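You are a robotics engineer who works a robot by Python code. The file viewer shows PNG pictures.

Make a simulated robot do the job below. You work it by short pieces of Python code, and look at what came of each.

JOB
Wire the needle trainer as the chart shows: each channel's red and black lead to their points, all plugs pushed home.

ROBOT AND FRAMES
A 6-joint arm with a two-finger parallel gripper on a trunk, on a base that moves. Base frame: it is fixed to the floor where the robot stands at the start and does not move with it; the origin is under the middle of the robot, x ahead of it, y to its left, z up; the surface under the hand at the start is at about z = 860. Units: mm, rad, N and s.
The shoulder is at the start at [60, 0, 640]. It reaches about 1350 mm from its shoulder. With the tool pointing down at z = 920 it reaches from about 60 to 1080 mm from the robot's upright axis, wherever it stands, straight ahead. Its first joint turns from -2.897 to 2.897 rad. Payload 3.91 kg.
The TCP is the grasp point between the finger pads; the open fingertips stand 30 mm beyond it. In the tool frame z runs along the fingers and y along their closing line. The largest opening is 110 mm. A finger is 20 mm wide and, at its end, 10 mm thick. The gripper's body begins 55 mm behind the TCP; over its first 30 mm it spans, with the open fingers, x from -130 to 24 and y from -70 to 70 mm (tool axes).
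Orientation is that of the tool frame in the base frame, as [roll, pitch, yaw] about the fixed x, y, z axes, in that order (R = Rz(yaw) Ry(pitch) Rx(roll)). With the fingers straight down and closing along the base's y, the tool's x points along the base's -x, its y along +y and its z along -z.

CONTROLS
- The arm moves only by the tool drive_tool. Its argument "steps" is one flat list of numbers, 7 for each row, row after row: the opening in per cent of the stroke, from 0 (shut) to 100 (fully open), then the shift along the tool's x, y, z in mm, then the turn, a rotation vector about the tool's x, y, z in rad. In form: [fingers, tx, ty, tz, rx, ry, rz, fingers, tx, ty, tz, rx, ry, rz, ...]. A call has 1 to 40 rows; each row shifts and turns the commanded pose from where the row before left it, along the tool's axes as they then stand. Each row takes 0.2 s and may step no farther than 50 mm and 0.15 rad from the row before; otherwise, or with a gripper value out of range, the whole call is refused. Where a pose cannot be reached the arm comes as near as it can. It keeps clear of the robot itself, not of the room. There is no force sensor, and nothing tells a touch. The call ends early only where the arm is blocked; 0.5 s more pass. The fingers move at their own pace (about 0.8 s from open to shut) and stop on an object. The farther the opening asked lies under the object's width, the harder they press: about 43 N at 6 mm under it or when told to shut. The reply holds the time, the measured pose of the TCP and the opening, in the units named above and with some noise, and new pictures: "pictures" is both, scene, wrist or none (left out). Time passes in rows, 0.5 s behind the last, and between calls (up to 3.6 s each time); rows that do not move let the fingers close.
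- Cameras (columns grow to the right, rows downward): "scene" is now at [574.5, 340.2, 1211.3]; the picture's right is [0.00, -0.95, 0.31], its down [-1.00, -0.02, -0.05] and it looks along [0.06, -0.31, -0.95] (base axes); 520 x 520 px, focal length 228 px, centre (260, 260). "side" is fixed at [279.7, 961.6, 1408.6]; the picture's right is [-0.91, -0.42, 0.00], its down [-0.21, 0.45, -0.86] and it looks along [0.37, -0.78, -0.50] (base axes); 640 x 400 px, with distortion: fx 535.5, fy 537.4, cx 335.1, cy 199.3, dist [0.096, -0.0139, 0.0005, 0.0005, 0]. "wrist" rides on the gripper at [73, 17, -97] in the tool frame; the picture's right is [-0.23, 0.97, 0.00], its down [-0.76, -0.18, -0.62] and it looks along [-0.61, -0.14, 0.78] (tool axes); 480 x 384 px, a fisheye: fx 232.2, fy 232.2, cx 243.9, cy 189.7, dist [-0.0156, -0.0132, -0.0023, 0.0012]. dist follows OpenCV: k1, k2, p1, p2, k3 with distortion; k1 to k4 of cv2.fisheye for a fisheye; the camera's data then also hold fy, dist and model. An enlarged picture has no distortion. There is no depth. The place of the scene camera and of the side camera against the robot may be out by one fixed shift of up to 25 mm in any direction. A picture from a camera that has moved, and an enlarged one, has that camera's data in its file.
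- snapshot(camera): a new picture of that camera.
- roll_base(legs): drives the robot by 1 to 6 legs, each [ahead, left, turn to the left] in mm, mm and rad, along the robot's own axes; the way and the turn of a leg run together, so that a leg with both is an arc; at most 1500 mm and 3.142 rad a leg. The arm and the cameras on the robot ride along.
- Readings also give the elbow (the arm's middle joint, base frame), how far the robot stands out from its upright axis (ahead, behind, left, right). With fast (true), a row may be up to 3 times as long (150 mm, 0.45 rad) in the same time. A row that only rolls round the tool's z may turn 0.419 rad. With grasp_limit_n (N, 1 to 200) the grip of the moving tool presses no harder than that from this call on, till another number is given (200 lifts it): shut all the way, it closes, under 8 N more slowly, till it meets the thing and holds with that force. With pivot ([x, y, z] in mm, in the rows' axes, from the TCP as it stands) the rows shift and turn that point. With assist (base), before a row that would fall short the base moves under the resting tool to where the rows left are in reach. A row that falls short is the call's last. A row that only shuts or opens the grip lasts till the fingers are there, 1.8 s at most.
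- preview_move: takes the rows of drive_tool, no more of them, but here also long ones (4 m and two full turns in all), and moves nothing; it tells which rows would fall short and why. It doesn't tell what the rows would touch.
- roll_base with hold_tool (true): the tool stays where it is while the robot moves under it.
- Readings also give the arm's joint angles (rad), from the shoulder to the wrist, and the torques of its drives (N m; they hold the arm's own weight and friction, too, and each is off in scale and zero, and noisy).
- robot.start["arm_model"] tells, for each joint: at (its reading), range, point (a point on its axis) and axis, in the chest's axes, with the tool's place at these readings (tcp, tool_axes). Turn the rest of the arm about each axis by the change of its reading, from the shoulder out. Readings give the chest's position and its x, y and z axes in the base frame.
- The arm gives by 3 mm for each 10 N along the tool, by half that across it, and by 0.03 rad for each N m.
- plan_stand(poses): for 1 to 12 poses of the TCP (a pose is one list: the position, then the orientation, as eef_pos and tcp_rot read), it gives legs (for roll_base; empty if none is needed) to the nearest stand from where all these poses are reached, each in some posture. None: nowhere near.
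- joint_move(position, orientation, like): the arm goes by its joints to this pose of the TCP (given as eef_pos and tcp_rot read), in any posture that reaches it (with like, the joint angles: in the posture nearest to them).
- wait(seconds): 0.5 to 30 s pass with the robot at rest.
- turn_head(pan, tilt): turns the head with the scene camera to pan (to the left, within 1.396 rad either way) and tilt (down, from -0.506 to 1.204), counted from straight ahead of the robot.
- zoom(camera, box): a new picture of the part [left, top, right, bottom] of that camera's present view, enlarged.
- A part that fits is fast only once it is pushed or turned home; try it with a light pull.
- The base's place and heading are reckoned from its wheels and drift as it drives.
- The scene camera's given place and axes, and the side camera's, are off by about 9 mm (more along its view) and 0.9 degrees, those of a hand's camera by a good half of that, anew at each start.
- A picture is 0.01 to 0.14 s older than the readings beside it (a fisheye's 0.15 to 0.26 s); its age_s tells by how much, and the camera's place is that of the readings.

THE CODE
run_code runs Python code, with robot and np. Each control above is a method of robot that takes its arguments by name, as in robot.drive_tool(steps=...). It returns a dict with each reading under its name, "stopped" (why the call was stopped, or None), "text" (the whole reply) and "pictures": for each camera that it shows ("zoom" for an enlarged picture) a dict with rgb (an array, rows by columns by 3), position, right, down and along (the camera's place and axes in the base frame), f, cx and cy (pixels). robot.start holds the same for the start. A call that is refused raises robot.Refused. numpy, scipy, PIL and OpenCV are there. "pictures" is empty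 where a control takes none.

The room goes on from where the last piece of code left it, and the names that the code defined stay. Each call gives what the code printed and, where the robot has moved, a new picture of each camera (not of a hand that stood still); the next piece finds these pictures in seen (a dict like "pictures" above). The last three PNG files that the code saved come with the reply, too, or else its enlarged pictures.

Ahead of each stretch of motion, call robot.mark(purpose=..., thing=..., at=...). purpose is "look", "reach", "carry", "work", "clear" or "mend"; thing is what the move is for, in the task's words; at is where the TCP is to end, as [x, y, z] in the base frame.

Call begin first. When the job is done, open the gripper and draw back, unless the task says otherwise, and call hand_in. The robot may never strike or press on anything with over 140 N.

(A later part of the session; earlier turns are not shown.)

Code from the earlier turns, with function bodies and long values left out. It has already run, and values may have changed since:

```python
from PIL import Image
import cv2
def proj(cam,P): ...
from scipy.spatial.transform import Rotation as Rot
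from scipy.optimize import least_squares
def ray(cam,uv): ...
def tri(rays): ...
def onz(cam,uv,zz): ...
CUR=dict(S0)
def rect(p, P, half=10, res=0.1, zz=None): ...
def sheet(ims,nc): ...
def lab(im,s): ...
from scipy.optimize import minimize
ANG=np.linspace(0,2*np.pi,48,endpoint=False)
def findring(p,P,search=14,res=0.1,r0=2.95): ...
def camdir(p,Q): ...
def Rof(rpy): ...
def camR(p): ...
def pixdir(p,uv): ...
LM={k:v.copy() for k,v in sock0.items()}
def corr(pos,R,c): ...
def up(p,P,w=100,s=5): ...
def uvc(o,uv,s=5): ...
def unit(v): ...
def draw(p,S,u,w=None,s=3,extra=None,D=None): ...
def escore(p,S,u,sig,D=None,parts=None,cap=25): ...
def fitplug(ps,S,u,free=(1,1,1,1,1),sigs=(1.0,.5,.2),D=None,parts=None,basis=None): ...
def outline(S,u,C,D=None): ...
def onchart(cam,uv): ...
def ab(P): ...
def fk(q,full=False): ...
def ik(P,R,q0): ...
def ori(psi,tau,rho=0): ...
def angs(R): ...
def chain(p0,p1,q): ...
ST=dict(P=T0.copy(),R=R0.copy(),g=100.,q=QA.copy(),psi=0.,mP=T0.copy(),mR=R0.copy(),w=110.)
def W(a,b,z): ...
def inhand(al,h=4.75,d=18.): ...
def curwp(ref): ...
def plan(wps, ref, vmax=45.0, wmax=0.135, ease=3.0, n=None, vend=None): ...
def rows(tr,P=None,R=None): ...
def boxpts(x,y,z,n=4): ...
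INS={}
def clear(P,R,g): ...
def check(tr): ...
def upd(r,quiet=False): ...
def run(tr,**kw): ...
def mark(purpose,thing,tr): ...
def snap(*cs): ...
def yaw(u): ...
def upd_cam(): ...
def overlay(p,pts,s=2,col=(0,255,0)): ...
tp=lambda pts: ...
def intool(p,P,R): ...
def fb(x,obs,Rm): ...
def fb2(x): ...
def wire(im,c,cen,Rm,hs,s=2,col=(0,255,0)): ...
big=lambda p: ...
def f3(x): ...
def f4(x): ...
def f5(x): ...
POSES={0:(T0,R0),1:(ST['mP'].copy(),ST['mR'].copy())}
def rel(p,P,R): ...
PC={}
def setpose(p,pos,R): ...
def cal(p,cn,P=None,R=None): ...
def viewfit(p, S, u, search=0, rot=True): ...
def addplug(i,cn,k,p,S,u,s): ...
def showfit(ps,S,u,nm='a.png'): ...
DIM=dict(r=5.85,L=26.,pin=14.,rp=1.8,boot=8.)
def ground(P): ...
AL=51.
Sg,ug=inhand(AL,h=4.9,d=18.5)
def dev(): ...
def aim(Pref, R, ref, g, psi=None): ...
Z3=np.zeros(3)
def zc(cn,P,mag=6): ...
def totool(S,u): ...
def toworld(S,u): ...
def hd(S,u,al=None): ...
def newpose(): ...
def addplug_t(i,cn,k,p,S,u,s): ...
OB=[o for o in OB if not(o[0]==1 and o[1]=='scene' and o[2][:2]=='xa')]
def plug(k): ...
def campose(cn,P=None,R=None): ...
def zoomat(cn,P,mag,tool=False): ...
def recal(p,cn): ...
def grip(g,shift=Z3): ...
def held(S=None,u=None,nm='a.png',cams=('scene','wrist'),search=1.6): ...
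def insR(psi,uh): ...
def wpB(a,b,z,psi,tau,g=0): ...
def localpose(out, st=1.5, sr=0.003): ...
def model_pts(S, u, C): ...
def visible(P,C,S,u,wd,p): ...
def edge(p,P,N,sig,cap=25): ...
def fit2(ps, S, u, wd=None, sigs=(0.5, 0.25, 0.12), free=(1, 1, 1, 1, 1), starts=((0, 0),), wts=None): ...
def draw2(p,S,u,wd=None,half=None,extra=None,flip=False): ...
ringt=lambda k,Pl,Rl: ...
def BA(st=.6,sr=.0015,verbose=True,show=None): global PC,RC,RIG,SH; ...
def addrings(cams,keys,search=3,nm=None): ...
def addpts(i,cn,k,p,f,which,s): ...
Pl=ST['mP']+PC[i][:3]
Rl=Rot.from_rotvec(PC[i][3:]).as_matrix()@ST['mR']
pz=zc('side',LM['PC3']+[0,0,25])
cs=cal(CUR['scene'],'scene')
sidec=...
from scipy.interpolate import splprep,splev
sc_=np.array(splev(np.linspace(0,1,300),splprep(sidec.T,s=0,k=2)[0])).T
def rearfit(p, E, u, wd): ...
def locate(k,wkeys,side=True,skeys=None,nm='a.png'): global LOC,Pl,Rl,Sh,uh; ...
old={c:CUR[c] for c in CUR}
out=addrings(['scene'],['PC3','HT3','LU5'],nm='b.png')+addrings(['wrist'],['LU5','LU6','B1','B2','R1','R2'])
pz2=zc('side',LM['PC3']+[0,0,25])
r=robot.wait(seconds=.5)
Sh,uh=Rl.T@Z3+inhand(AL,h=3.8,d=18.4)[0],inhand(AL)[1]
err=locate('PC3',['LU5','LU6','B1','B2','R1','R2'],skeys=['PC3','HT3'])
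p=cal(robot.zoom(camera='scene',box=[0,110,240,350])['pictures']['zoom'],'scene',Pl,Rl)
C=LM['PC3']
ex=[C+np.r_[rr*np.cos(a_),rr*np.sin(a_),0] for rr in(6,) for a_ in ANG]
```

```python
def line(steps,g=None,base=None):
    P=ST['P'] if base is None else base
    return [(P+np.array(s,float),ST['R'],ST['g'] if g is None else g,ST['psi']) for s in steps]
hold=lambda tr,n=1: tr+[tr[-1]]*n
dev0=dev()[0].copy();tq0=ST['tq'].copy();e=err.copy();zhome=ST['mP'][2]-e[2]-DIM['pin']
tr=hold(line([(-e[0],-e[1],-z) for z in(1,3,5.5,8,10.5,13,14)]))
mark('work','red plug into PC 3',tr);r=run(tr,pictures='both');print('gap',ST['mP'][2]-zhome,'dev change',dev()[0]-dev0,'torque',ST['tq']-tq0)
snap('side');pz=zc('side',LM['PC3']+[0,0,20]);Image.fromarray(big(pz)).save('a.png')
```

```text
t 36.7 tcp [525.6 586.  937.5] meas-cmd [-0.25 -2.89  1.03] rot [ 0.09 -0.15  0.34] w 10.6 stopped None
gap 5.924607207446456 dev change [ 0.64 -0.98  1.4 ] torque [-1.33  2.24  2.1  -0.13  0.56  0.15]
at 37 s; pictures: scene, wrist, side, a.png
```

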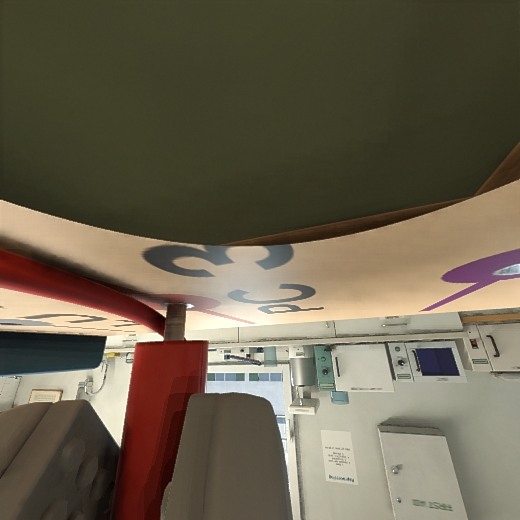

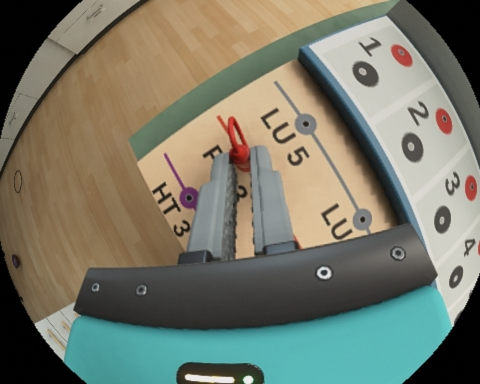

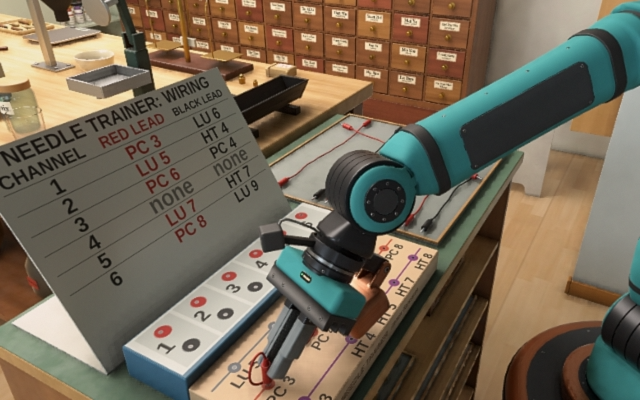

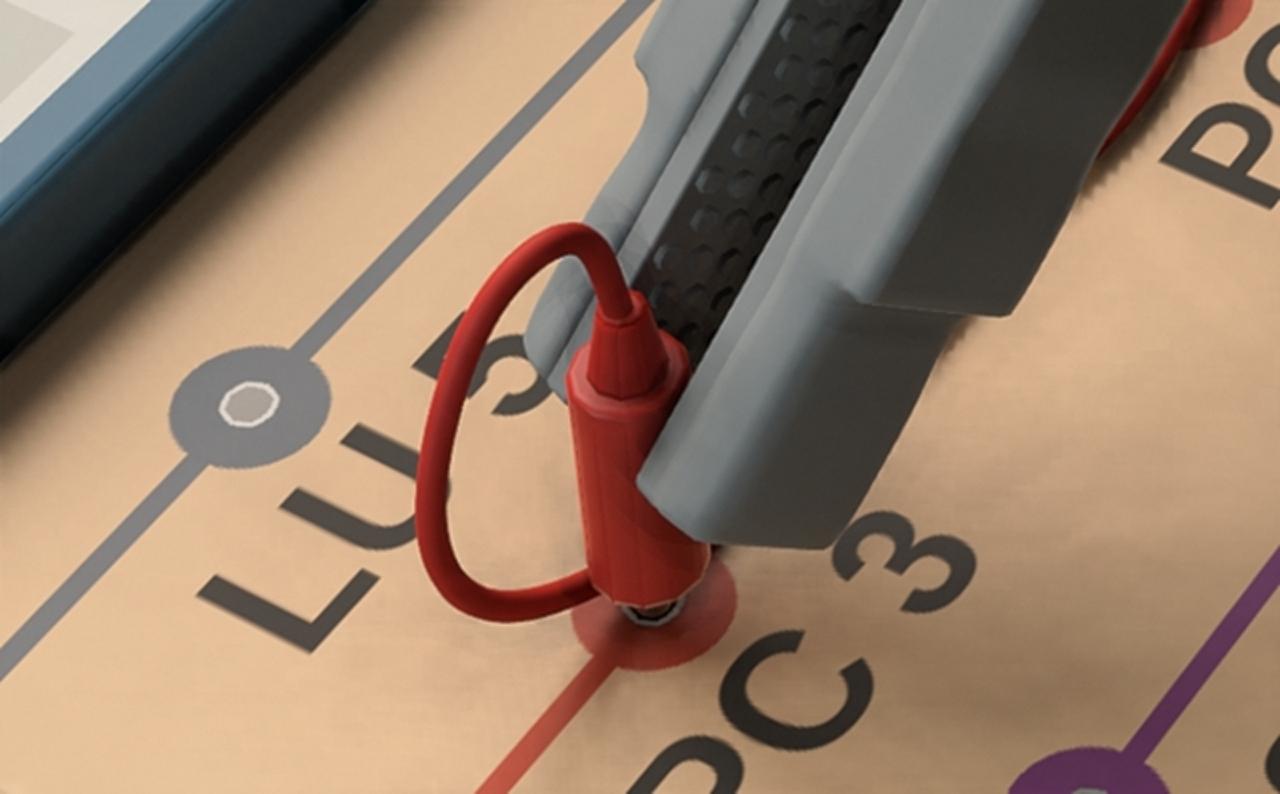

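```python
tr=hold(line([(0,0,-z) for z in(2,4,6,8,9.5)]))
mark('work','red plug home in PC 3',tr);r=run(tr,pictures='both');print('gap',ST['mP'][2]-zhome,'dev change',dev()[0]-dev0,'torque',ST['tq']-tq0)
snap('side','wrist');pz=zc('side',LM['PC3']+[0,0,20])
f=fit2([intool(pz,ST['mP'],ST['mR'])],Sh,uh,ST['w'],free=(1,1,0,0,0));print(hd(*f[:2]))
Sw=LM['PC3'];P_,N_=model_pts(Sw,np.array([0,0,-1.]),pz['position'])
Image.fromarray(overlay(pz,P_)).save('a.png')
```

```text
t 38.1 tcp [525.2 586.8 932.8] meas-cmd [-0.65 -2.09  5.83] rot [ 0.56 -0.48  0.27] w 10.6 stopped None
gap 1.224607207446411 dev change [ 0.24 -0.18  6.2 ] torque [-1.37  8.71  7.24 -0.22  2.07  0.1 ]
h 4.07 d 17.33 y -1.48 pitch -0.6 yaw 0.3
at 38 s; pictures: scene, wrist, side, a.png
```

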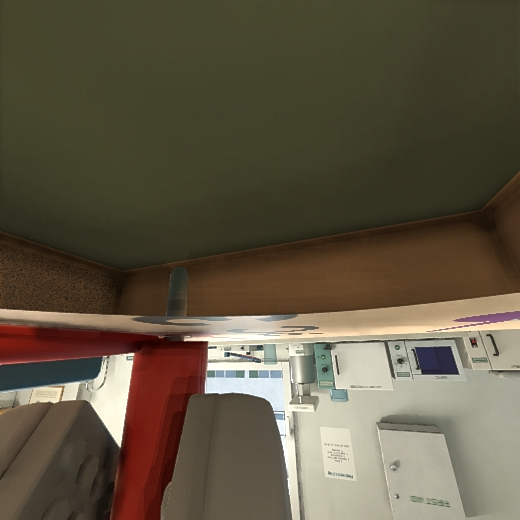

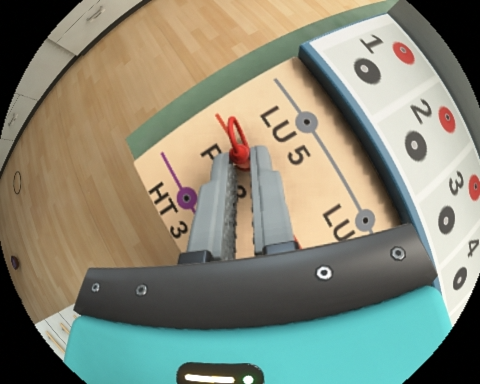

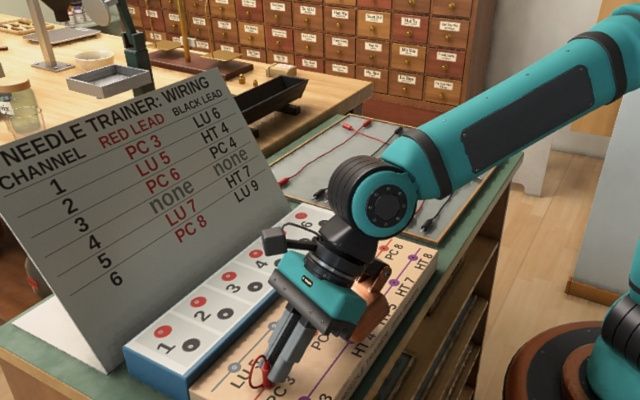

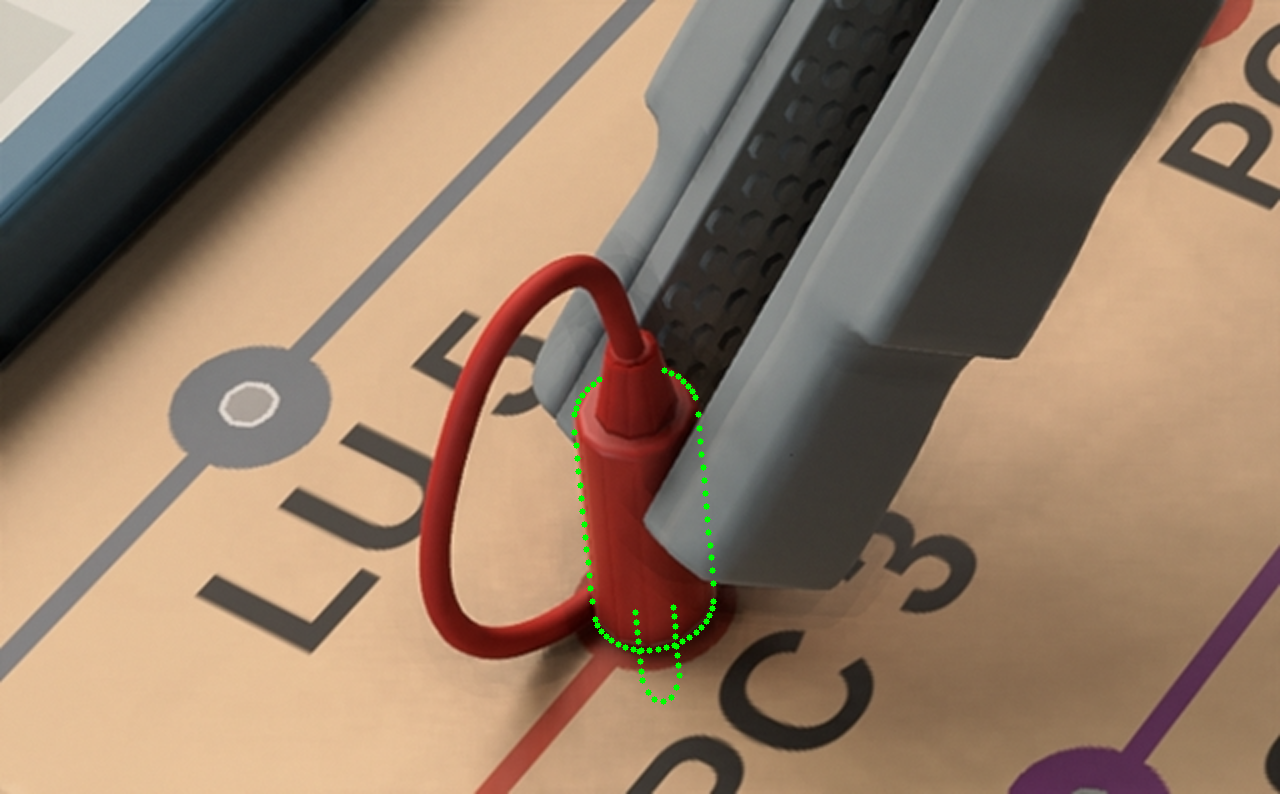

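```python
snap('scene')
p=robot.zoom(camera='scene',box=[100,280,230,410])['pictures']['zoom'];im=(255*(p['rgb']/255.)**.7).astype(np.uint8)
Image.fromarray(cv2.resize(im[::-1,::-1],None,fx=2,fy=2,interpolation=cv2.INTER_CUBIC)).save('a.png')
print(campose('scene')[0]-LM['PC3'],p['f'])
```

```text
[-30.4  -31.7    2.55] 913.1
at 38 s; pictures: a.png
```

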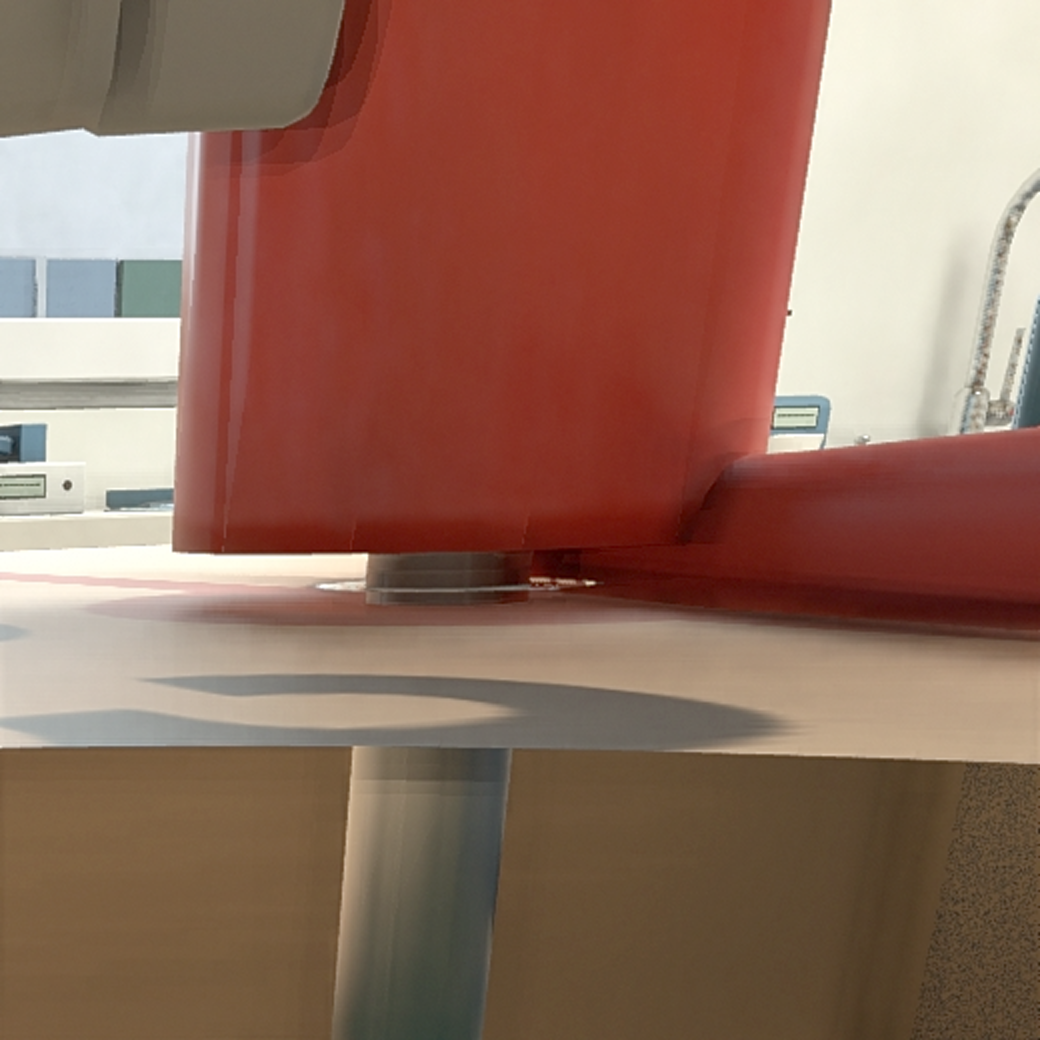

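```python
def gapview(nm='a.png',k=None):
    snap('scene');c=intool(cal(CUR['scene'],'scene'),ST['mP'],ST['mR']);u0,v0=proj(c,Sh)[0]
    p=robot.zoom(camera='scene',box=[float(u0-65),float(v0-65),float(u0+65),float(v0+65)])['pictures']['zoom'];im=(255*(p['rgb']/255.)**.7).astype(np.uint8)
    im=im[::-1,::-1];Image.fromarray(im).save(nm);return im
def status(): print('gap %.2f'%((ST['mP']+ST['mR']@Sh)[2]-zs),'dev change',dev()[0]-dev0,'torque',ST['tq']-tq0)
zs=LM['PC3'][2]-.3
tr=hold(line([(0,0,-z) for z in(1.5,3)]))
mark('work','red plug home in PC 3',tr);r=run(tr,pictures='none');status()
Image.fromarray(cv2.resize(gapview(),None,fx=2,fy=2,interpolation=cv2.INTER_CUBIC)).save('a.png')
```

```text
t 38.8 tcp [524.6 586.2 930.6] meas-cmd [-1.25 -2.69  6.63] rot [ 0.63 -0.47  0.25] w 10.6 stopped None
gap -0.73 dev change [-0.36 -0.78  7.  ] torque [-1.92 10.25  8.18 -0.34  1.89  0.05]
at 39 s; pictures: scene, wrist, side, a.png
```

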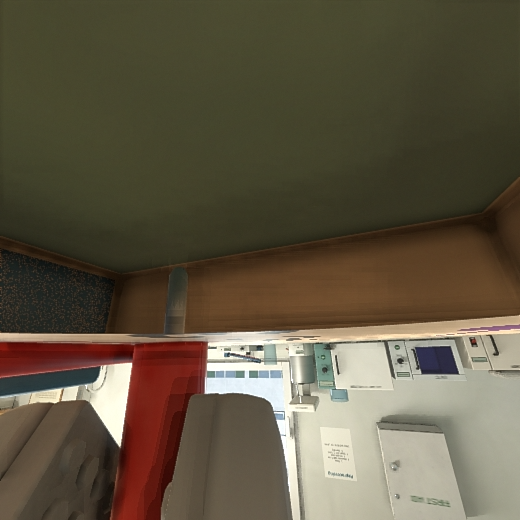

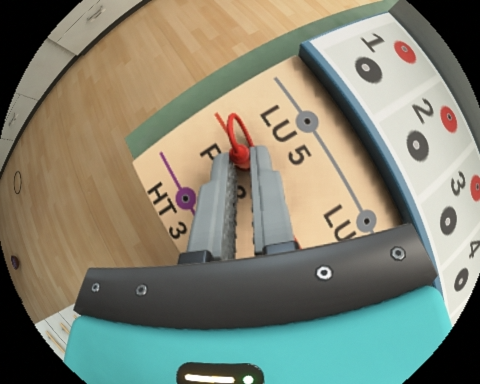

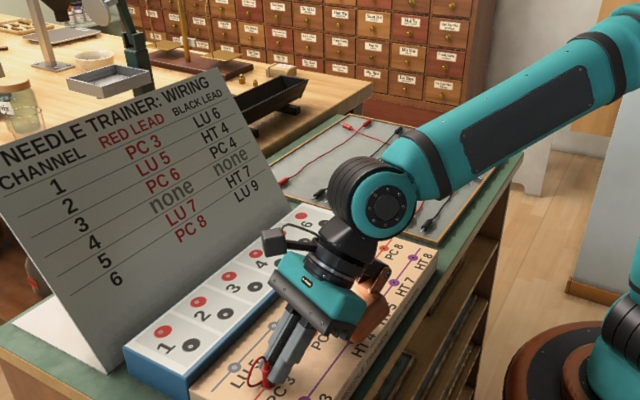

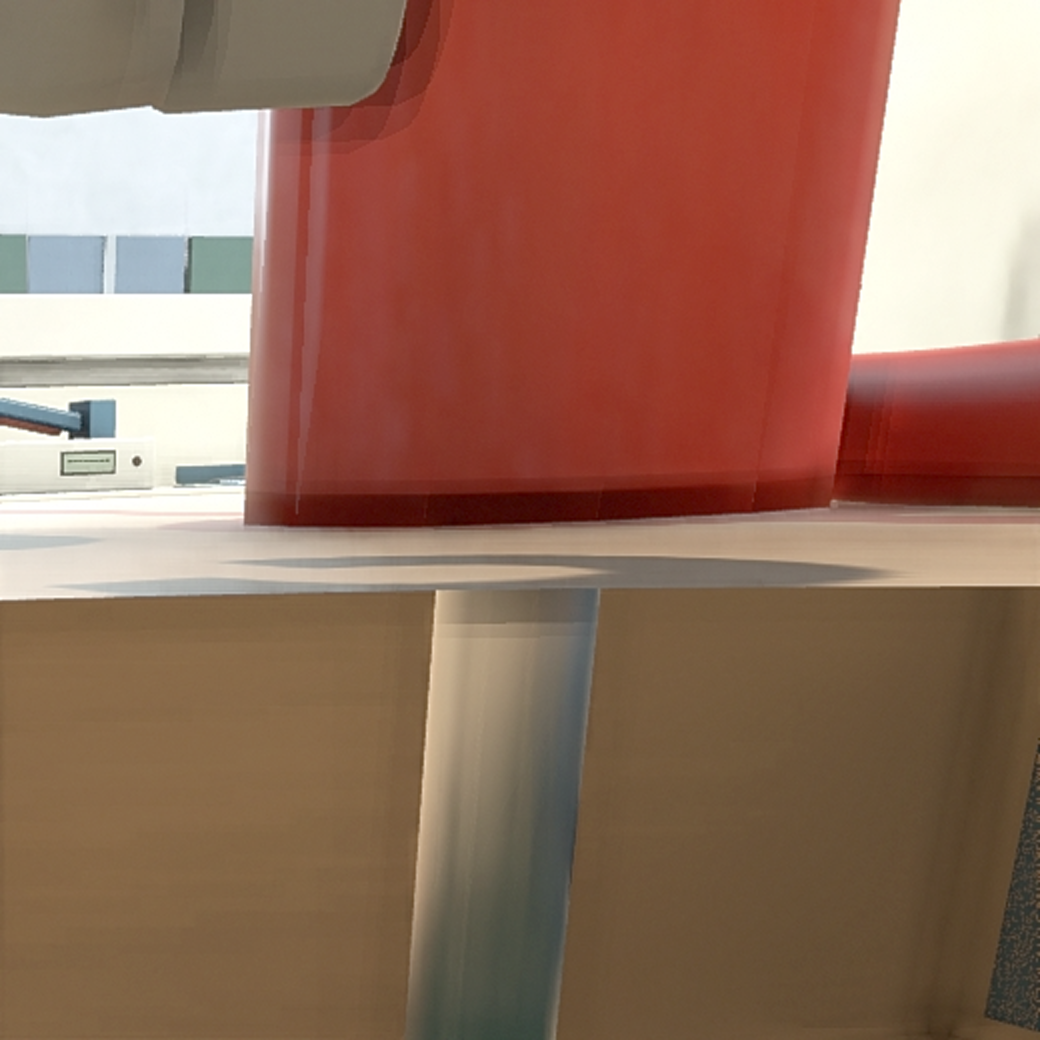

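```python
tr=hold(line([(0,0,z) for z in(3,6,8,9.3)]))
mark('work','light pull on the red plug in PC 3',tr);r=run(tr,pictures='none');status()
Image.fromarray(cv2.resize(gapview(),None,fx=2,fy=2,interpolation=cv2.INTER_CUBIC)).save('a.png')
```

```text
t 39.9 tcp [525.1 587.5 931.2] meas-cmd [-0.75 -1.39 -2.07] rot [-0.47 -0.23  0.09] w 10.6 stopped None
gap -0.55 dev change [ 0.14  0.52 -1.7 ] torque [-3.01 -2.21 -1.64  0.91 -0.23 -0.1 ]
at 40 s; pictures: scene, wrist, side, a.png
```

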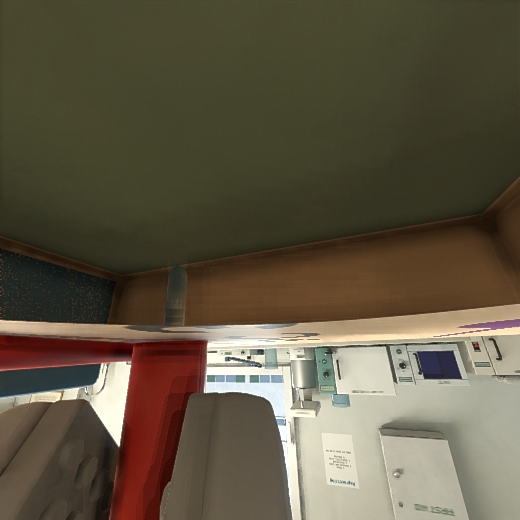

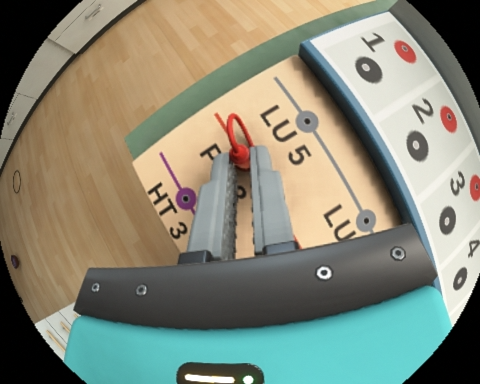

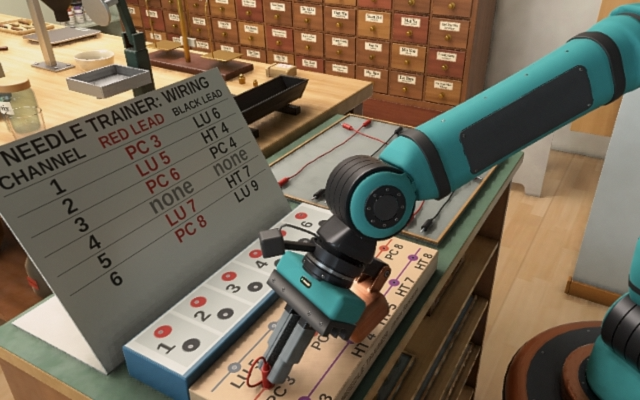

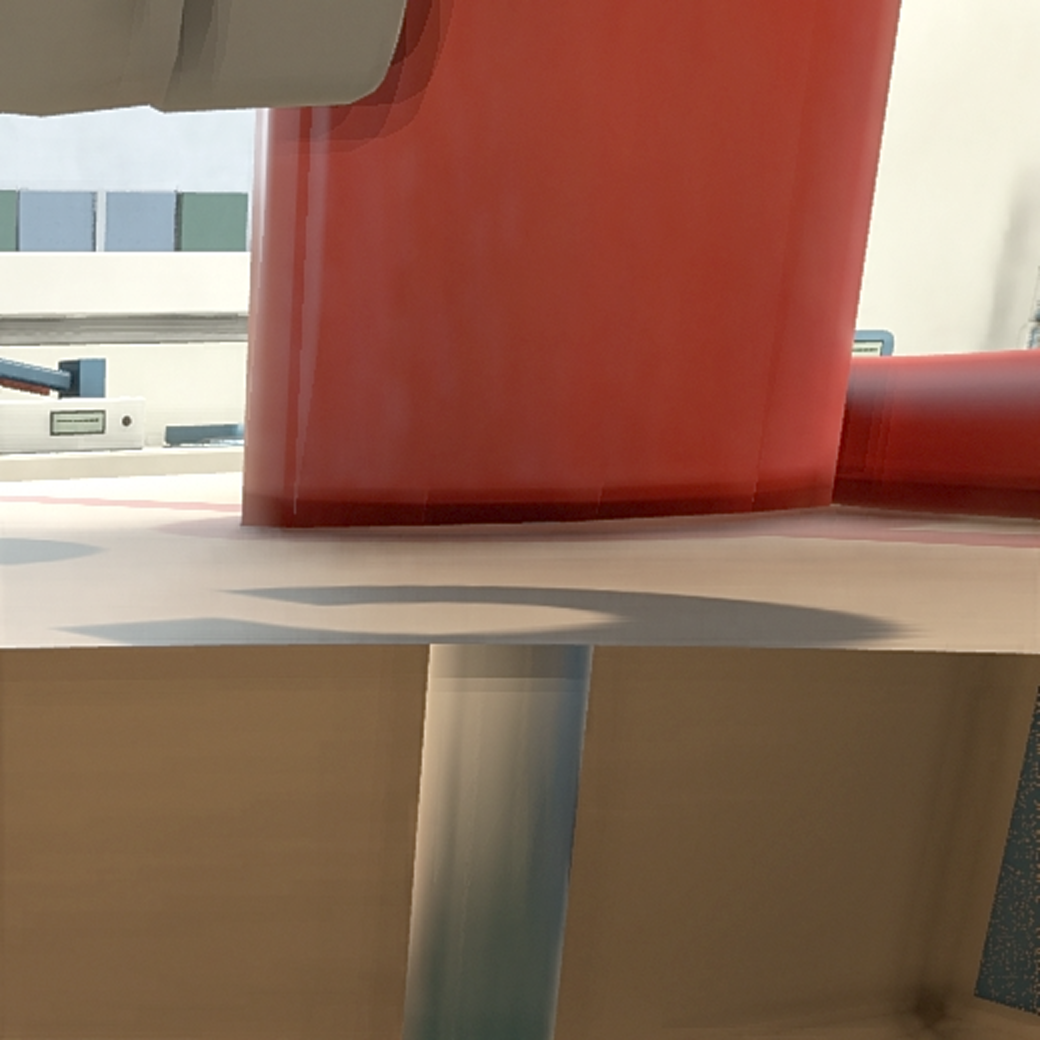

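```python
INS['PC3']=1
snap('side');pz=zc('side',W(505,390,902));Image.fromarray(big(pz)).save('a.png');print(pz['f'],pz['cx'],pz['cy'])
```

```text
3213.5 205.3 -131.5
at 40 s; pictures: a.png
```

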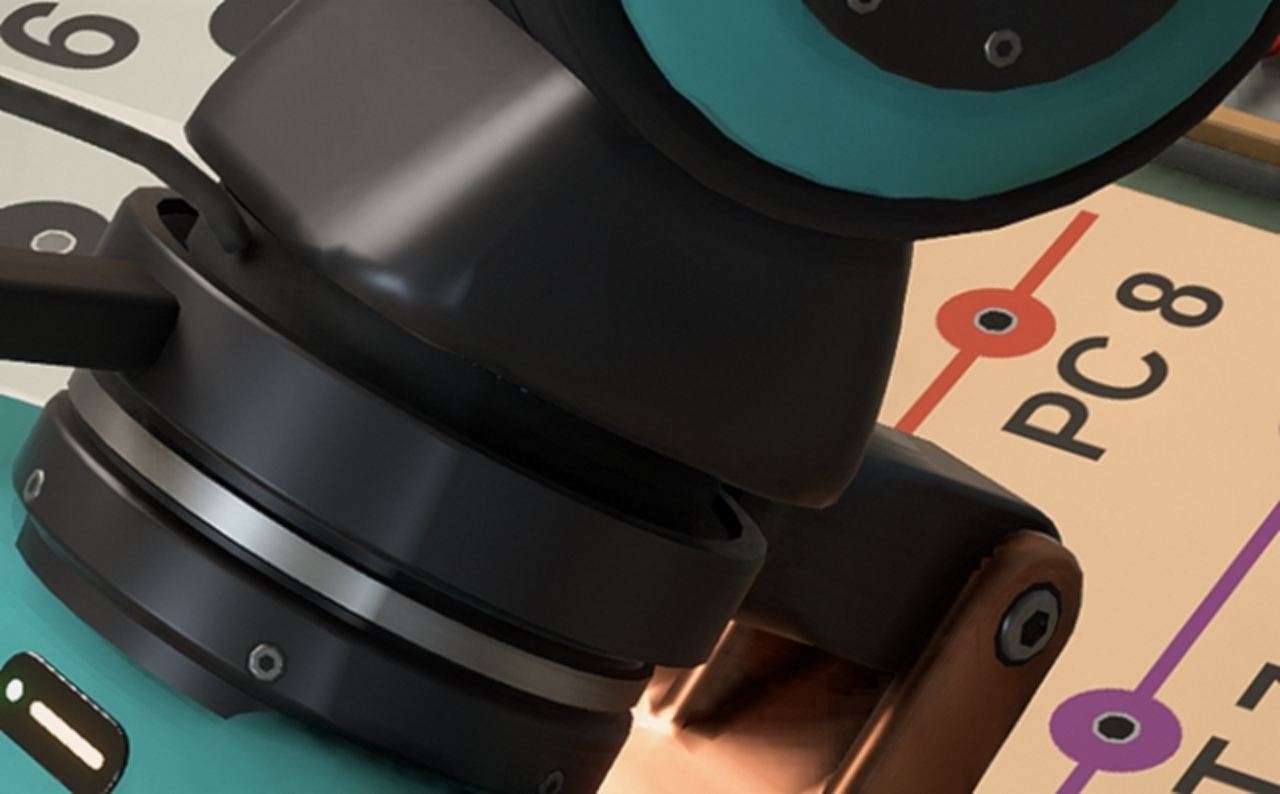

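```python
p=zc('side',W(490,480,910),3);ZP=896.4+5.8
A_=onz(p,(806/2,158/2),ZP);B_=onz(p,(752/2,228/2),ZP);u=unit(A_-B_);S=A_-u*14;print(ab(S),yaw(u))
def release(up=1.7,g=21):
    P=ST['P']-[0,0,up];return [(P,ST['R'],float(g),ST['psi'])]*3
def chainplan(pre,wps,ref,**kw):
    sv=dict(ST);ST['P'],ST['R'],ST['g'],ST['psi']=pre[-1]
    try: tr=plan(wps(),ref,**kw)
    finally: ST.update(sv)
    return pre+tr
def wps():
    cw=curwp(Sg);zt=ST['R'][:,2]
    return [cw+np.r_[-zt*22+[0,0,22],0,0,0,0],np.r_[W(490,520,1000),-103,5,0,24],np.r_[S+[0,0,45]-u*6-dev0,yaw(u),-AL,0,26]]
tr=hold(chainplan(release(),wps,Sg,vmax=40));check(tr)
mark('clear','red plug in PC 3; on to the other plug of its lead',tr);r=run(tr,pictures='both')
```

```text
[506.17 377.59 902.2 ] -91.17182018227031
21 rows; max step 34.5 mm 0.129 rad; joint margin 0.04 at (19, 4); max dq 0.19 {'body': (63.3, 0), 'head': (14.3, 2), 'cam': (63.5, 19), 'wrist': (123.1, 2), 'fing': (5.1, 3)}
t 44.3 tcp [539.1 369.7 969.3] meas-cmd [-2.26 -1.74 -0.02] rot [0.18 0.05 0.2 ] w 28.8 stopped None
at 44 s; pictures: scene, wrist, side, 331_zoom.png
```

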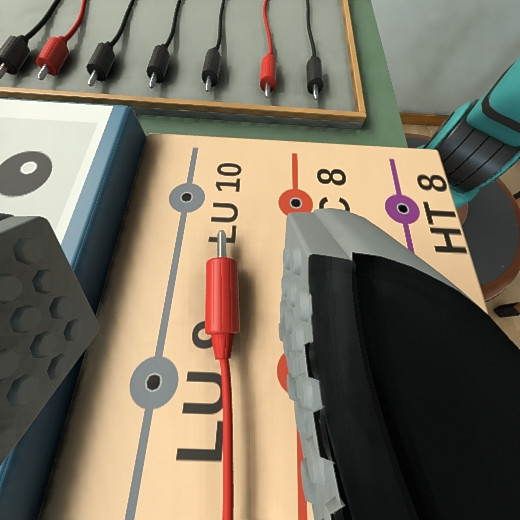

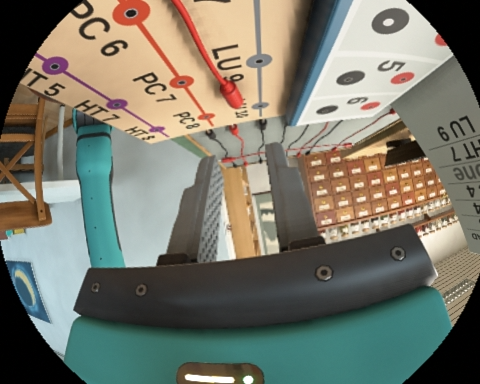

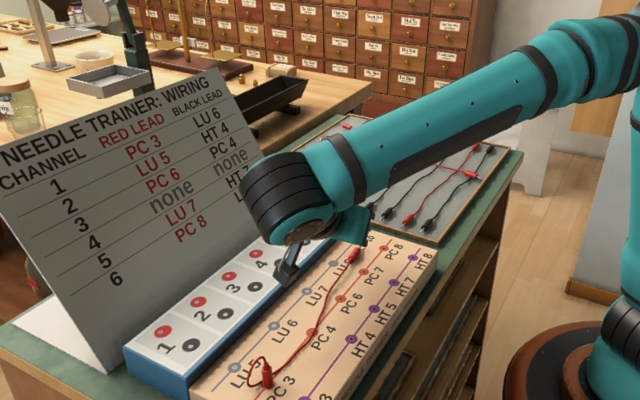

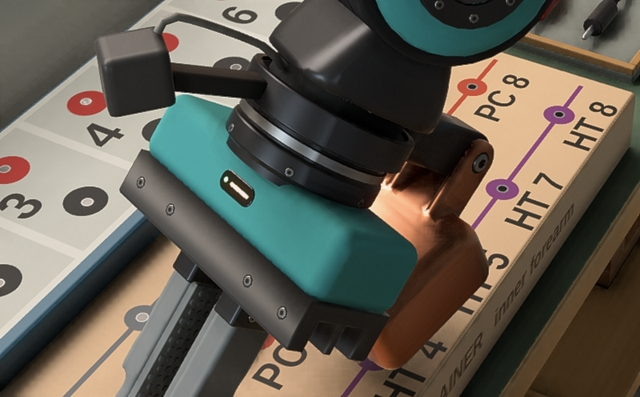

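```python
for c in seen: CUR[c]=seen[c]
def findplug(S,u,search=4,nm='a.png',cams=('scene','wrist'),yaws=(0,)):
    St,ut=totool(S,u);ps=[]
    for c in cams:
        dist=np.linalg.norm(campose(c)[0]-S);ps.append(zoomat(c,St-ut*10,float(np.clip(dist/(34 if c=='scene' else 25),1.3,6)),True))
    up_=ST['mR'].T@np.array([0,0,1.]);best=None
    for dy in yaws:
        uu=Rot.from_rotvec(up_*np.radians(dy)).apply(ut);e1=np.cross(up_,uu);c0=St-ut*13+uu*13;M=[]
        for p in ps:
            P,N=model_pts(c0,uu,p['position']);m=visible(P,p['position'],c0,uu,ST['w'],p);M.append((P[m],N[m]))
        for a in np.arange(-search,search+.1,.8):
            for b in np.arange(-search,search+.1,1.):
                t=e1*a+uu*b;s=sum(edge(p,P+t,N,.6) for p,(P,N) in zip(ps,M) if len(P)>3)
                if best is None or s>best[0]: best=(s,c0+t,uu)
    St,ut,s=fit2(ps,best[1],best[2],ST['w'])
    Image.fromarray(np.hstack([draw2(p,St,ut,ST['w'],half=18 if abs(unit(p['position']-St)@ut)>.9 else 34) for p in ps])).save(nm)
    S,u=toworld(St,ut);print('plug',S,'ab',ab(S)[:2],'yaw %.1f pitch %.1f score %.2f mid z %.2f'%(yaw(u),np.degrees(np.arcsin(u[2])),s,(S-u*15)[2]),'|',hd(St,ut))
    return S,u
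out=addrings(['scene'],['LU10','LU9','PC8','HT8','B6'])+addrings(['wrist'],['PC6','PC7','LU9','B5','R5','B4','HT5'],nm='b.png');print([(o[0][0],o[1],o[4][:2].round(1).tolist()) for o in out])
i=newpose()
for cn,k,d,s,_ in out: OB.append((i,cn,k,d,s))
BA(show=[4,5,i])
S,u=findplug(S,u,search=5,yaws=(-4,0,4))
```

```text
[('s', 'LU10', [-0.6, -0.9]), ('s', 'LU9', [-0.9, -2.0]), ('s', 'PC8', [0.1, -1.0]), ('s', 'HT8', [0.9, -1.1]), ('s', 'B6', [-1.6, -0.5]), ('w', 'PC6', [1.0, -1.4]), ('w', 'PC7', [1.1, 1.0]), ('w', 'LU9', [-1.2, 1.2])]
cost 98.1 n 880 shift [ -2.24   8.06 -12.42] +- [0.19 0.11 0.14] pin 14.10
wrist [ 74.37  17.42 -92.1 ] [ 0.06 -0.05  0.13] +- [0.18 0.19 0.23] [0.06 0.06 0.05]
old [-114.33  -44.32   -1.42] [-0.01 -0.01  0.13] +- [0.48 0.39 0.3 ] [0.08 0.07 0.06]
scene [-33.86  -7.34   0.21] [-0.03 -0.03  0.05] +- [0.17 0.2  0.19] [0.06 0.06 0.06]
side [ 279.07  969.12 1395.15] [-0.    0.08  0.01] +- [0.71 0.83 0.76] [0.03 0.04 0.04]
pose 4 [ 0.26  0.1  -0.14] [ 0.03  0.01 -0.01] {'wrist': (17, 0.17), 'scene': (12, 0.16)}
pose 5 [-0.05 -0.21 -0.08] [-0.05  0.03 -0.07] {'wrist': (8, 0.16), 'scene': (4, 0.09), 'side': (3, 0.23)}
pose 6 [0.06 1.71 1.58] [ 0.09 -0.03 -0.  ] {'wrist': (3, 0.72), 'scene': (5, 0.05)}
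last res [('side', 'h5E', 0.23), ('wrist', 'h5E', 0.14), ('scene', 'LU10', 0.01), ('scene', 'LU9', 0.05), ('scene', 'PC8', 0.02), ('scene', 'HT8', 0.01), ('scene', 'B6', 0.05), ('wrist', 'PC6', 0.13), ('wrist', 'PC7', 0.05), ('wrist', 'LU9', 0.72)]
R1 [693.32 601.28 910.15] [0.46 0.48 0.4 ] PC8 [506.02 297.38 896.18] tray plug z 871.78
plug [538.78 329.91 901.96] ab [505.15 379.4 ] yaw -89.2 pitch -0.7 score 0.41 mid z 902.14 | h -40.43 d 22.98 y -0.03 pitch -0.5 yaw 1.7
at 44 s; pictures: b.png, a.png
```

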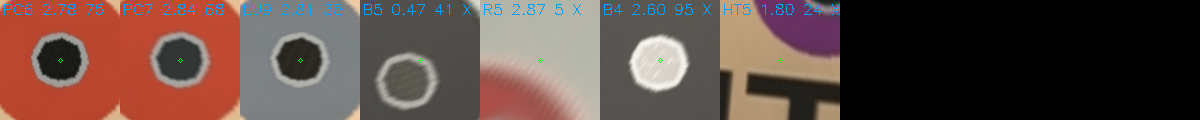

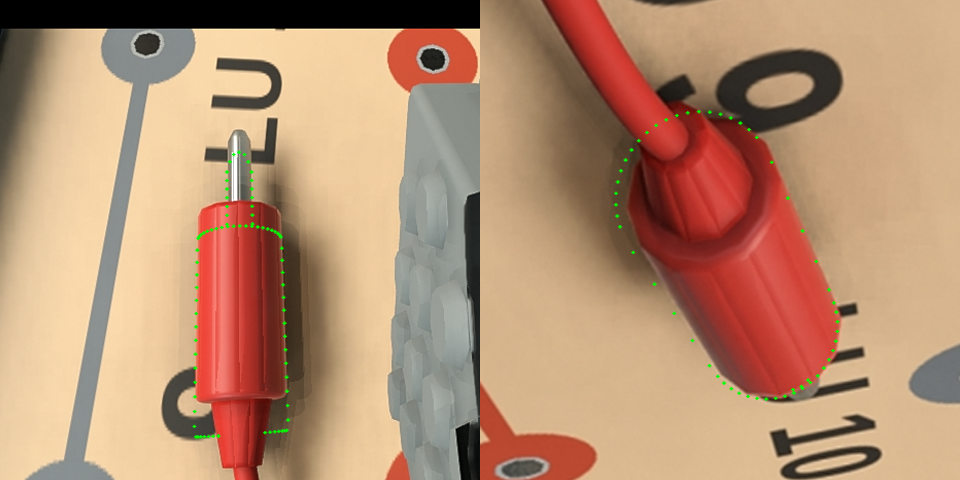

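```python
BA(st=1.2,sr=.002,show=[0,1,2,3,4,5,6])
def uselocal(i=None):
    global Pl,Rl
    if i is None: Pl,Rl=ST['mP'].copy(),ST['mR'].copy()
    else: Pl=POSES[i][0]+PC[i][:3];Rl=Rot.from_rotvec(PC[i][3:]).as_matrix()@POSES[i][1]
def totool(S,u): return Rl.T@(S-Pl),Rl.T@u
def toworld(S,u): return Pl+Rl@S,Rl@u
def dev(): return Pl-ST['P'],Rl@ST['R'].T
_upd=upd
def upd(r,quiet=False):
    global Pl,Rl
    _upd(r,quiet);Pl,Rl=ST['mP']+BIAS,ST['mR'].copy()
BIAS=np.zeros(3)
def findplug(S,u,search=4,along=8,nm='a.png',cams=('scene','wrist'),yaws=(0,),dzs=(0,)):
    St,ut=totool(S,u);ps=[]
    for c in cams:
        dist=np.linalg.norm(campose(c)[0]-S);ps.append(zoomat(c,St-ut*10,float(np.clip(dist/(38 if c=='scene' else 28),1.3,6)),True))
    up_=Rl.T@np.array([0,0,1.]);cand=[]
    for dy in yaws:
        uu=Rot.from_rotvec(up_*np.radians(dy)).apply(ut);e1=np.cross(up_,uu);c0=St-ut*13+uu*13;M=[]
        for p in ps:
            P,N=model_pts(c0,uu,p['position']);m=visible(P,p['position'],c0,uu,ST['w'],p);M.append((P[m],N[m]))
        for dz in dzs:
          for a in np.arange(-search,search+.1,.8):
            for b in np.arange(-along,along+.1,1.):
                t=e1*a+uu*b+up_*dz;cand.append((sum(edge(p,P+t,N,.6) for p,(P,N) in zip(ps,M) if len(P)>3),c0+t,uu))
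    cand.sort(key=lambda c:-c[0]);top=[]
    for c in cand:
        if all(np.linalg.norm(c[1]-d[1])>2.5 for d in top): top.append(c)
        if len(top)==3: break
    St,ut,s=max([fit2(ps,c[1],c[2],ST['w']) for c in top],key=lambda f:f[2])
    Image.fromarray(np.hstack([draw2(p,St,ut,ST['w'],half=22 if abs(unit(p['position']-St)@ut)>.9 else 38) for p in ps])).save(nm)
    S,u=toworld(St,ut);print('plug',S,'ab',ab(S)[:2],'yaw %.1f pitch %.1f score %.2f mid z %.2f'%(yaw(u),np.degrees(np.arcsin(u[2])),s,(S-u*15)[2]),'|',hd(St,ut))
    return S,u
uselocal(6)
S,u=findplug(np.r_[S[:2],902.1],unit(np.r_[u[:2],0]))
```

```text
cost 90.5 n 880 shift [ -2.29   8.03 -12.39] +- [0.2  0.11 0.15] pin 14.09
wrist [ 74.41  17.43 -92.08] [ 0.05 -0.05  0.13] +- [0.22 0.21 0.27] [0.07 0.07 0.07]
old [-114.36  -44.12   -1.5 ] [-0.01  0.02  0.13] +- [0.53 0.45 0.33] [0.09 0.08 0.08]
scene [-33.82  -7.29   0.26] [-0.02 -0.02  0.03] +- [0.18 0.21 0.2 ] [0.07 0.07 0.07]
side [ 279.    968.97 1394.87] [0.01 0.07 0.02] +- [1.12 1.29 0.98] [0.04 0.06 0.05]
pose 0 [-0.49 -0.66 -0.91] [-0.02 -0.03  0.07] {'wrist': (24, 0.26), 'old': (57, 0.97), 'side': (65, 2.42)}
pose 1 [-0.07  0.51 -0.32] [-0.01 -0.01 -0.02] {'wrist': (7, 0.41), 'scene': (3, 0.34)}
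pose 2 [-0.04 -0.39  0.55] [-0.02 -0.03 -0.02] {'wrist': (2, 0.18), 'scene': (2, 0.07)}
pose 3 [ 0.31 -0.78 -0.35] [-0.02  0.02  0.02] {'wrist': (10, 0.43), 'scene': (2, 0.66)}
pose 4 [ 0.41  0.06 -0.3 ] [ 0.04  0.03 -0.  ] {'wrist': (17, 0.18), 'scene': (12, 0.17)}
pose 5 [-0.12 -0.25 -0.11] [-0.07  0.05 -0.07] {'wrist': (8, 0.15), 'scene': (4, 0.09), 'side': (3, 0.21)}
pose 6 [0.02 1.72 1.66] [ 0.14 -0.05 -0.01] {'wrist': (3, 0.69), 'scene': (5, 0.06)}
last res [('side', 'h5E', 0.21), ('wrist', 'h5E', 0.13), ('scene', 'LU10', 0.01), ('scene', 'LU9', 0.06), ('scene', 'PC8', 0.02), ('scene', 'HT8', 0.02), ('scene', 'B6', 0.05), ('wrist', 'PC6', 0.12), ('wrist', 'PC7', 0.05), ('wrist', 'LU9', 0.69)]
R1 [693.17 601.23 910.15] [0.73 0.79 0.59] PC8 [505.98 297.4  896.18] tray plug z 871.75
plug [538.91 327.49 901.88] ab [505.51 377.  ] yaw -89.2 pitch -0.5 score 0.63 mid z 902.02 | h -42.12 d 27.30 y 0.10 pitch -0.2 yaw 1.7
at 44 s; pictures: a.png
```

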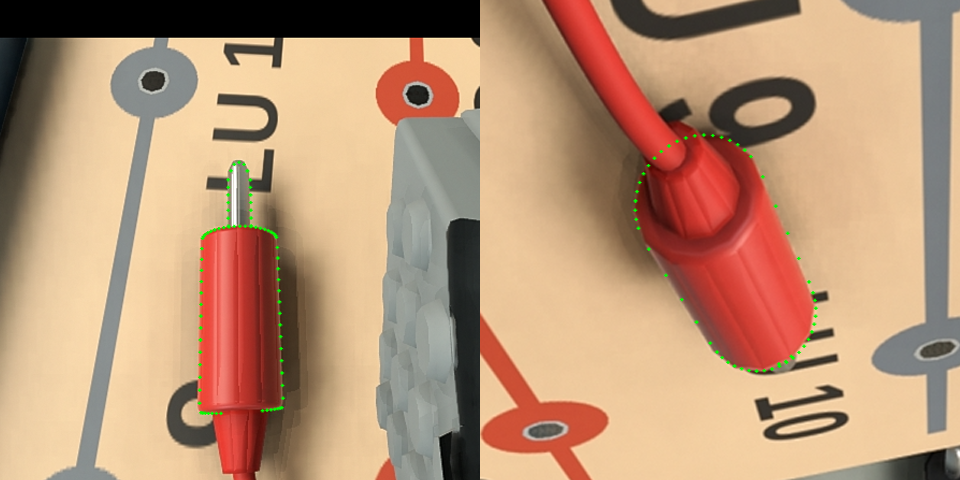

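```python
def grasp(S,u,thing,g=20,h=5.3,d=18.5,yoff=0,al=None,zfix=None):
    global Sg,ug,Sh,uh
    al=al or AL;Sg,ug=inhand(al,h=h,d=d);uf=unit(np.r_[u[:2],0]);R=ori(yaw(uf),-al);C=S-u*15
    if zfix is not None: C[2]=zfix
    psi=yaw(uf)+360*round((ST['psi']-yaw(uf))/360)
    wp=aim(C+uf*15+R[:,1]*yoff,R,Sg,g,psi);dz=curwp(Sg)[2]-wp[2]
    tr=plan(([wp+[0,0,15,0,0,0,0]] if dz>22 else [])+[wp],Sg,vmax=13);mg,cl=check(tr);assert mg>0
    p,r_,_,ps=tr[-1];tr+=[(p,r_,g,ps),(p-R[:,1]*yoff*.9,r_,9.,ps),(p-R[:,1]*yoff*.9,r_,0.,ps)]
    mark('reach',thing,tr);r=run(tr,pictures='both');Sh,uh=inhand(al,h=4.7,d=d)
    snap('wrist','scene');ps=held(Sh,uh);E,se,cp=rearfit(ps[1],Sh-uh*25.7,uh,ST['w']);Sh=E+uh*25.7;print('held',hd(Sh,uh,al),'%.2f'%se)
    Image.fromarray(np.hstack([draw2(ps[0],Sh,uh,ST['w']),draw2(ps[1],Sh,uh,ST['w'],extra=cp)])).save('a.png')
grasp(S,u,'other plug of the red lead of channel 1')
```

```text
7 rows; max step 12.2 mm 0.011 rad; joint margin 0.05 at (0, 4); max dq 0.02 {'body': (26.9, 6), 'head': (92.2, 6), 'cam': (15.2, 6), 'wrist': (81.5, 6), 'fing': (-1.3, 6)}
t 46.6 tcp [538.4 361.3 922.7] meas-cmd [-2.29 -1.73  0.96] rot [-0.3  -0.03 -0.07] w 10.5 stopped None
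held h 6.29 d 18.50 y 1.03 pitch -0.0 yaw 0.0 0.47
at 47 s; pictures: scene, wrist, side, a.png
```

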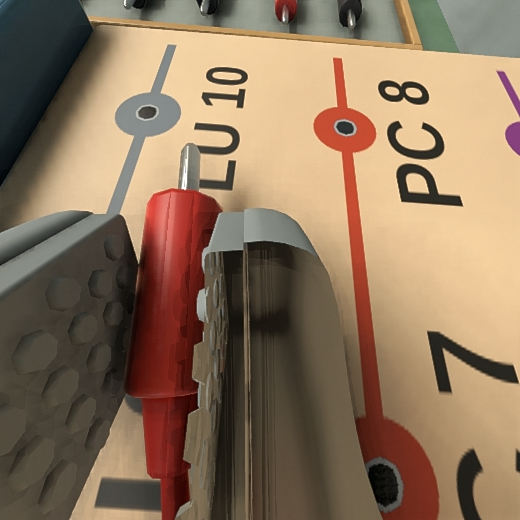

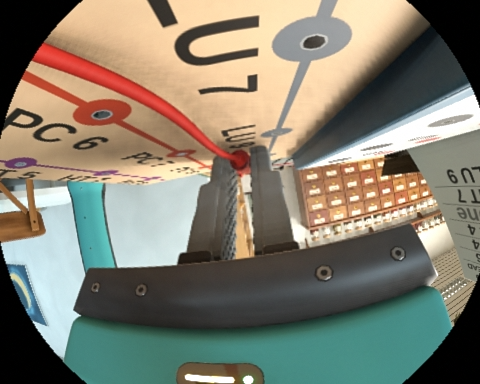

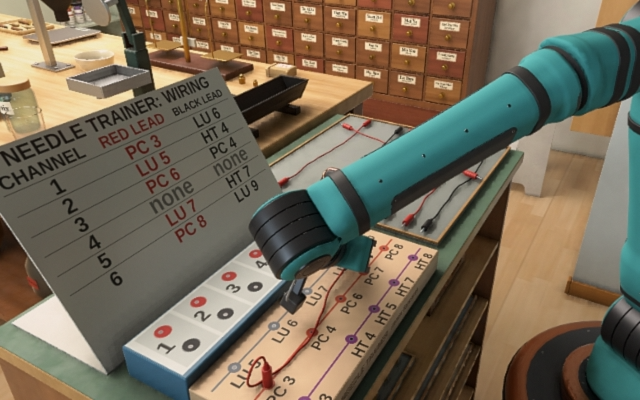

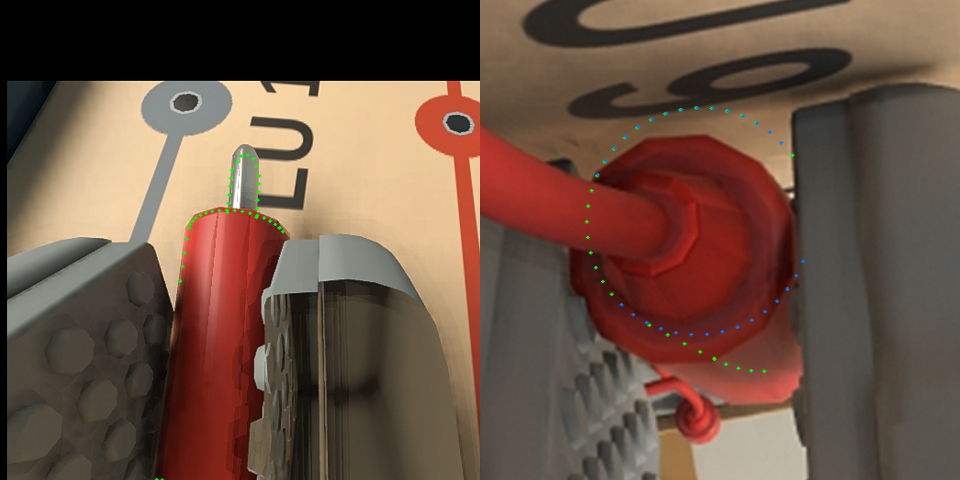

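```python
def rearfit(p,E,u,wd,rng=3.2):
    e1=unit(np.array([0,1.,0])-u*u[1]);e2=np.cross(e1,u);A=np.radians(np.arange(0,360,8));N=np.outer(np.cos(A),e1)+np.outer(np.sin(A),e2);N=N[np.abs(N[:,1])<.86]
    E=E-e1*(E[1]-.1)
    for sig in(.3,.15):
        f=lambda x:-edge(p,E+e1*x[0]+e2*x[1]+N*(DIM['r']-.05),N,sig)+.05*(E[1]+x[0]-.1)**2
        x0=np.array(min([(a,b) for a in(-.4,0,.4) for b in np.arange(-rng,rng+.1,.3)],key=f)) if sig>.2 else np.zeros(2)
        o=minimize(f,x0,method='Nelder-Mead',options=dict(initial_simplex=x0+np.r_[[[0,0]],np.eye(2)*sig],xatol=.01));E=E+e1*o.x[0]+e2*o.x[1]
    return E,-o.fun,E+N*(DIM['r']-.05)
def heldfit(al=None,nm='a.png'):
    global Sh,uh
    ps=held(Sh,uh);E,se,cp=rearfit(ps[1],Sh-uh*25.7,uh,ST['w']);e2=np.cross([0,1.,0],uh)
    c=[fit2(ps,E+unit(uh+e2*t)*(25.7+dd),unit(uh+e2*t),ST['w'],sigs=(.3,.15)) for t in(-.08,-.04,0,.04,.08) for dd in(0,)]
    f=max(c,key=lambda f:f[2]);print('rear',hd(E+uh*25.7,uh,al),'%.2f'%se,'\nheld',hd(*f[:2],al),'%.2f'%f[2]);Sh,uh=f[:2]
    Image.fromarray(np.hstack([draw2(ps[0],Sh,uh,ST['w']),draw2(ps[1],Sh,uh,ST['w'],extra=cp)])).save(nm)
Sh,uh=inhand(AL,h=6.5);heldfit()
out=addrings(['scene'],['LU10','PC8','PC7'])+addrings(['wrist'],['LU7','PC6']);print([(o[0][0],o[1],o[4][:2].round(1).tolist()) for o in out]);Pl,Rl=localpose(out);print('A above panel',(Pl+Rl@np.array([10,0,30.]))[2]-LM['PC8'][2])
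```

```text
rear h 7.59 d 18.00 y -0.06 pitch -0.0 yaw 0.0 0.93 
held h 8.16 d 17.02 y 0.07 pitch 2.6 yaw 0.1 0.75
[('s', 'LU10', [-1.7, -1.0]), ('s', 'PC8', [-1.6, -1.0]), ('s', 'PC7', [-1.7, -1.2]), ('w', 'LU7', [-1.7, -0.2]), ('w', 'PC6', [-2.2, 0.1])]
local corr [1.77 0.91 0.19] [ 0.11 -0.06 -0.08] res [ 1.8  0.9  2.3  7.6 14.5]
A above panel 0.2132421205543551
at 47 s; pictures: a.png
```

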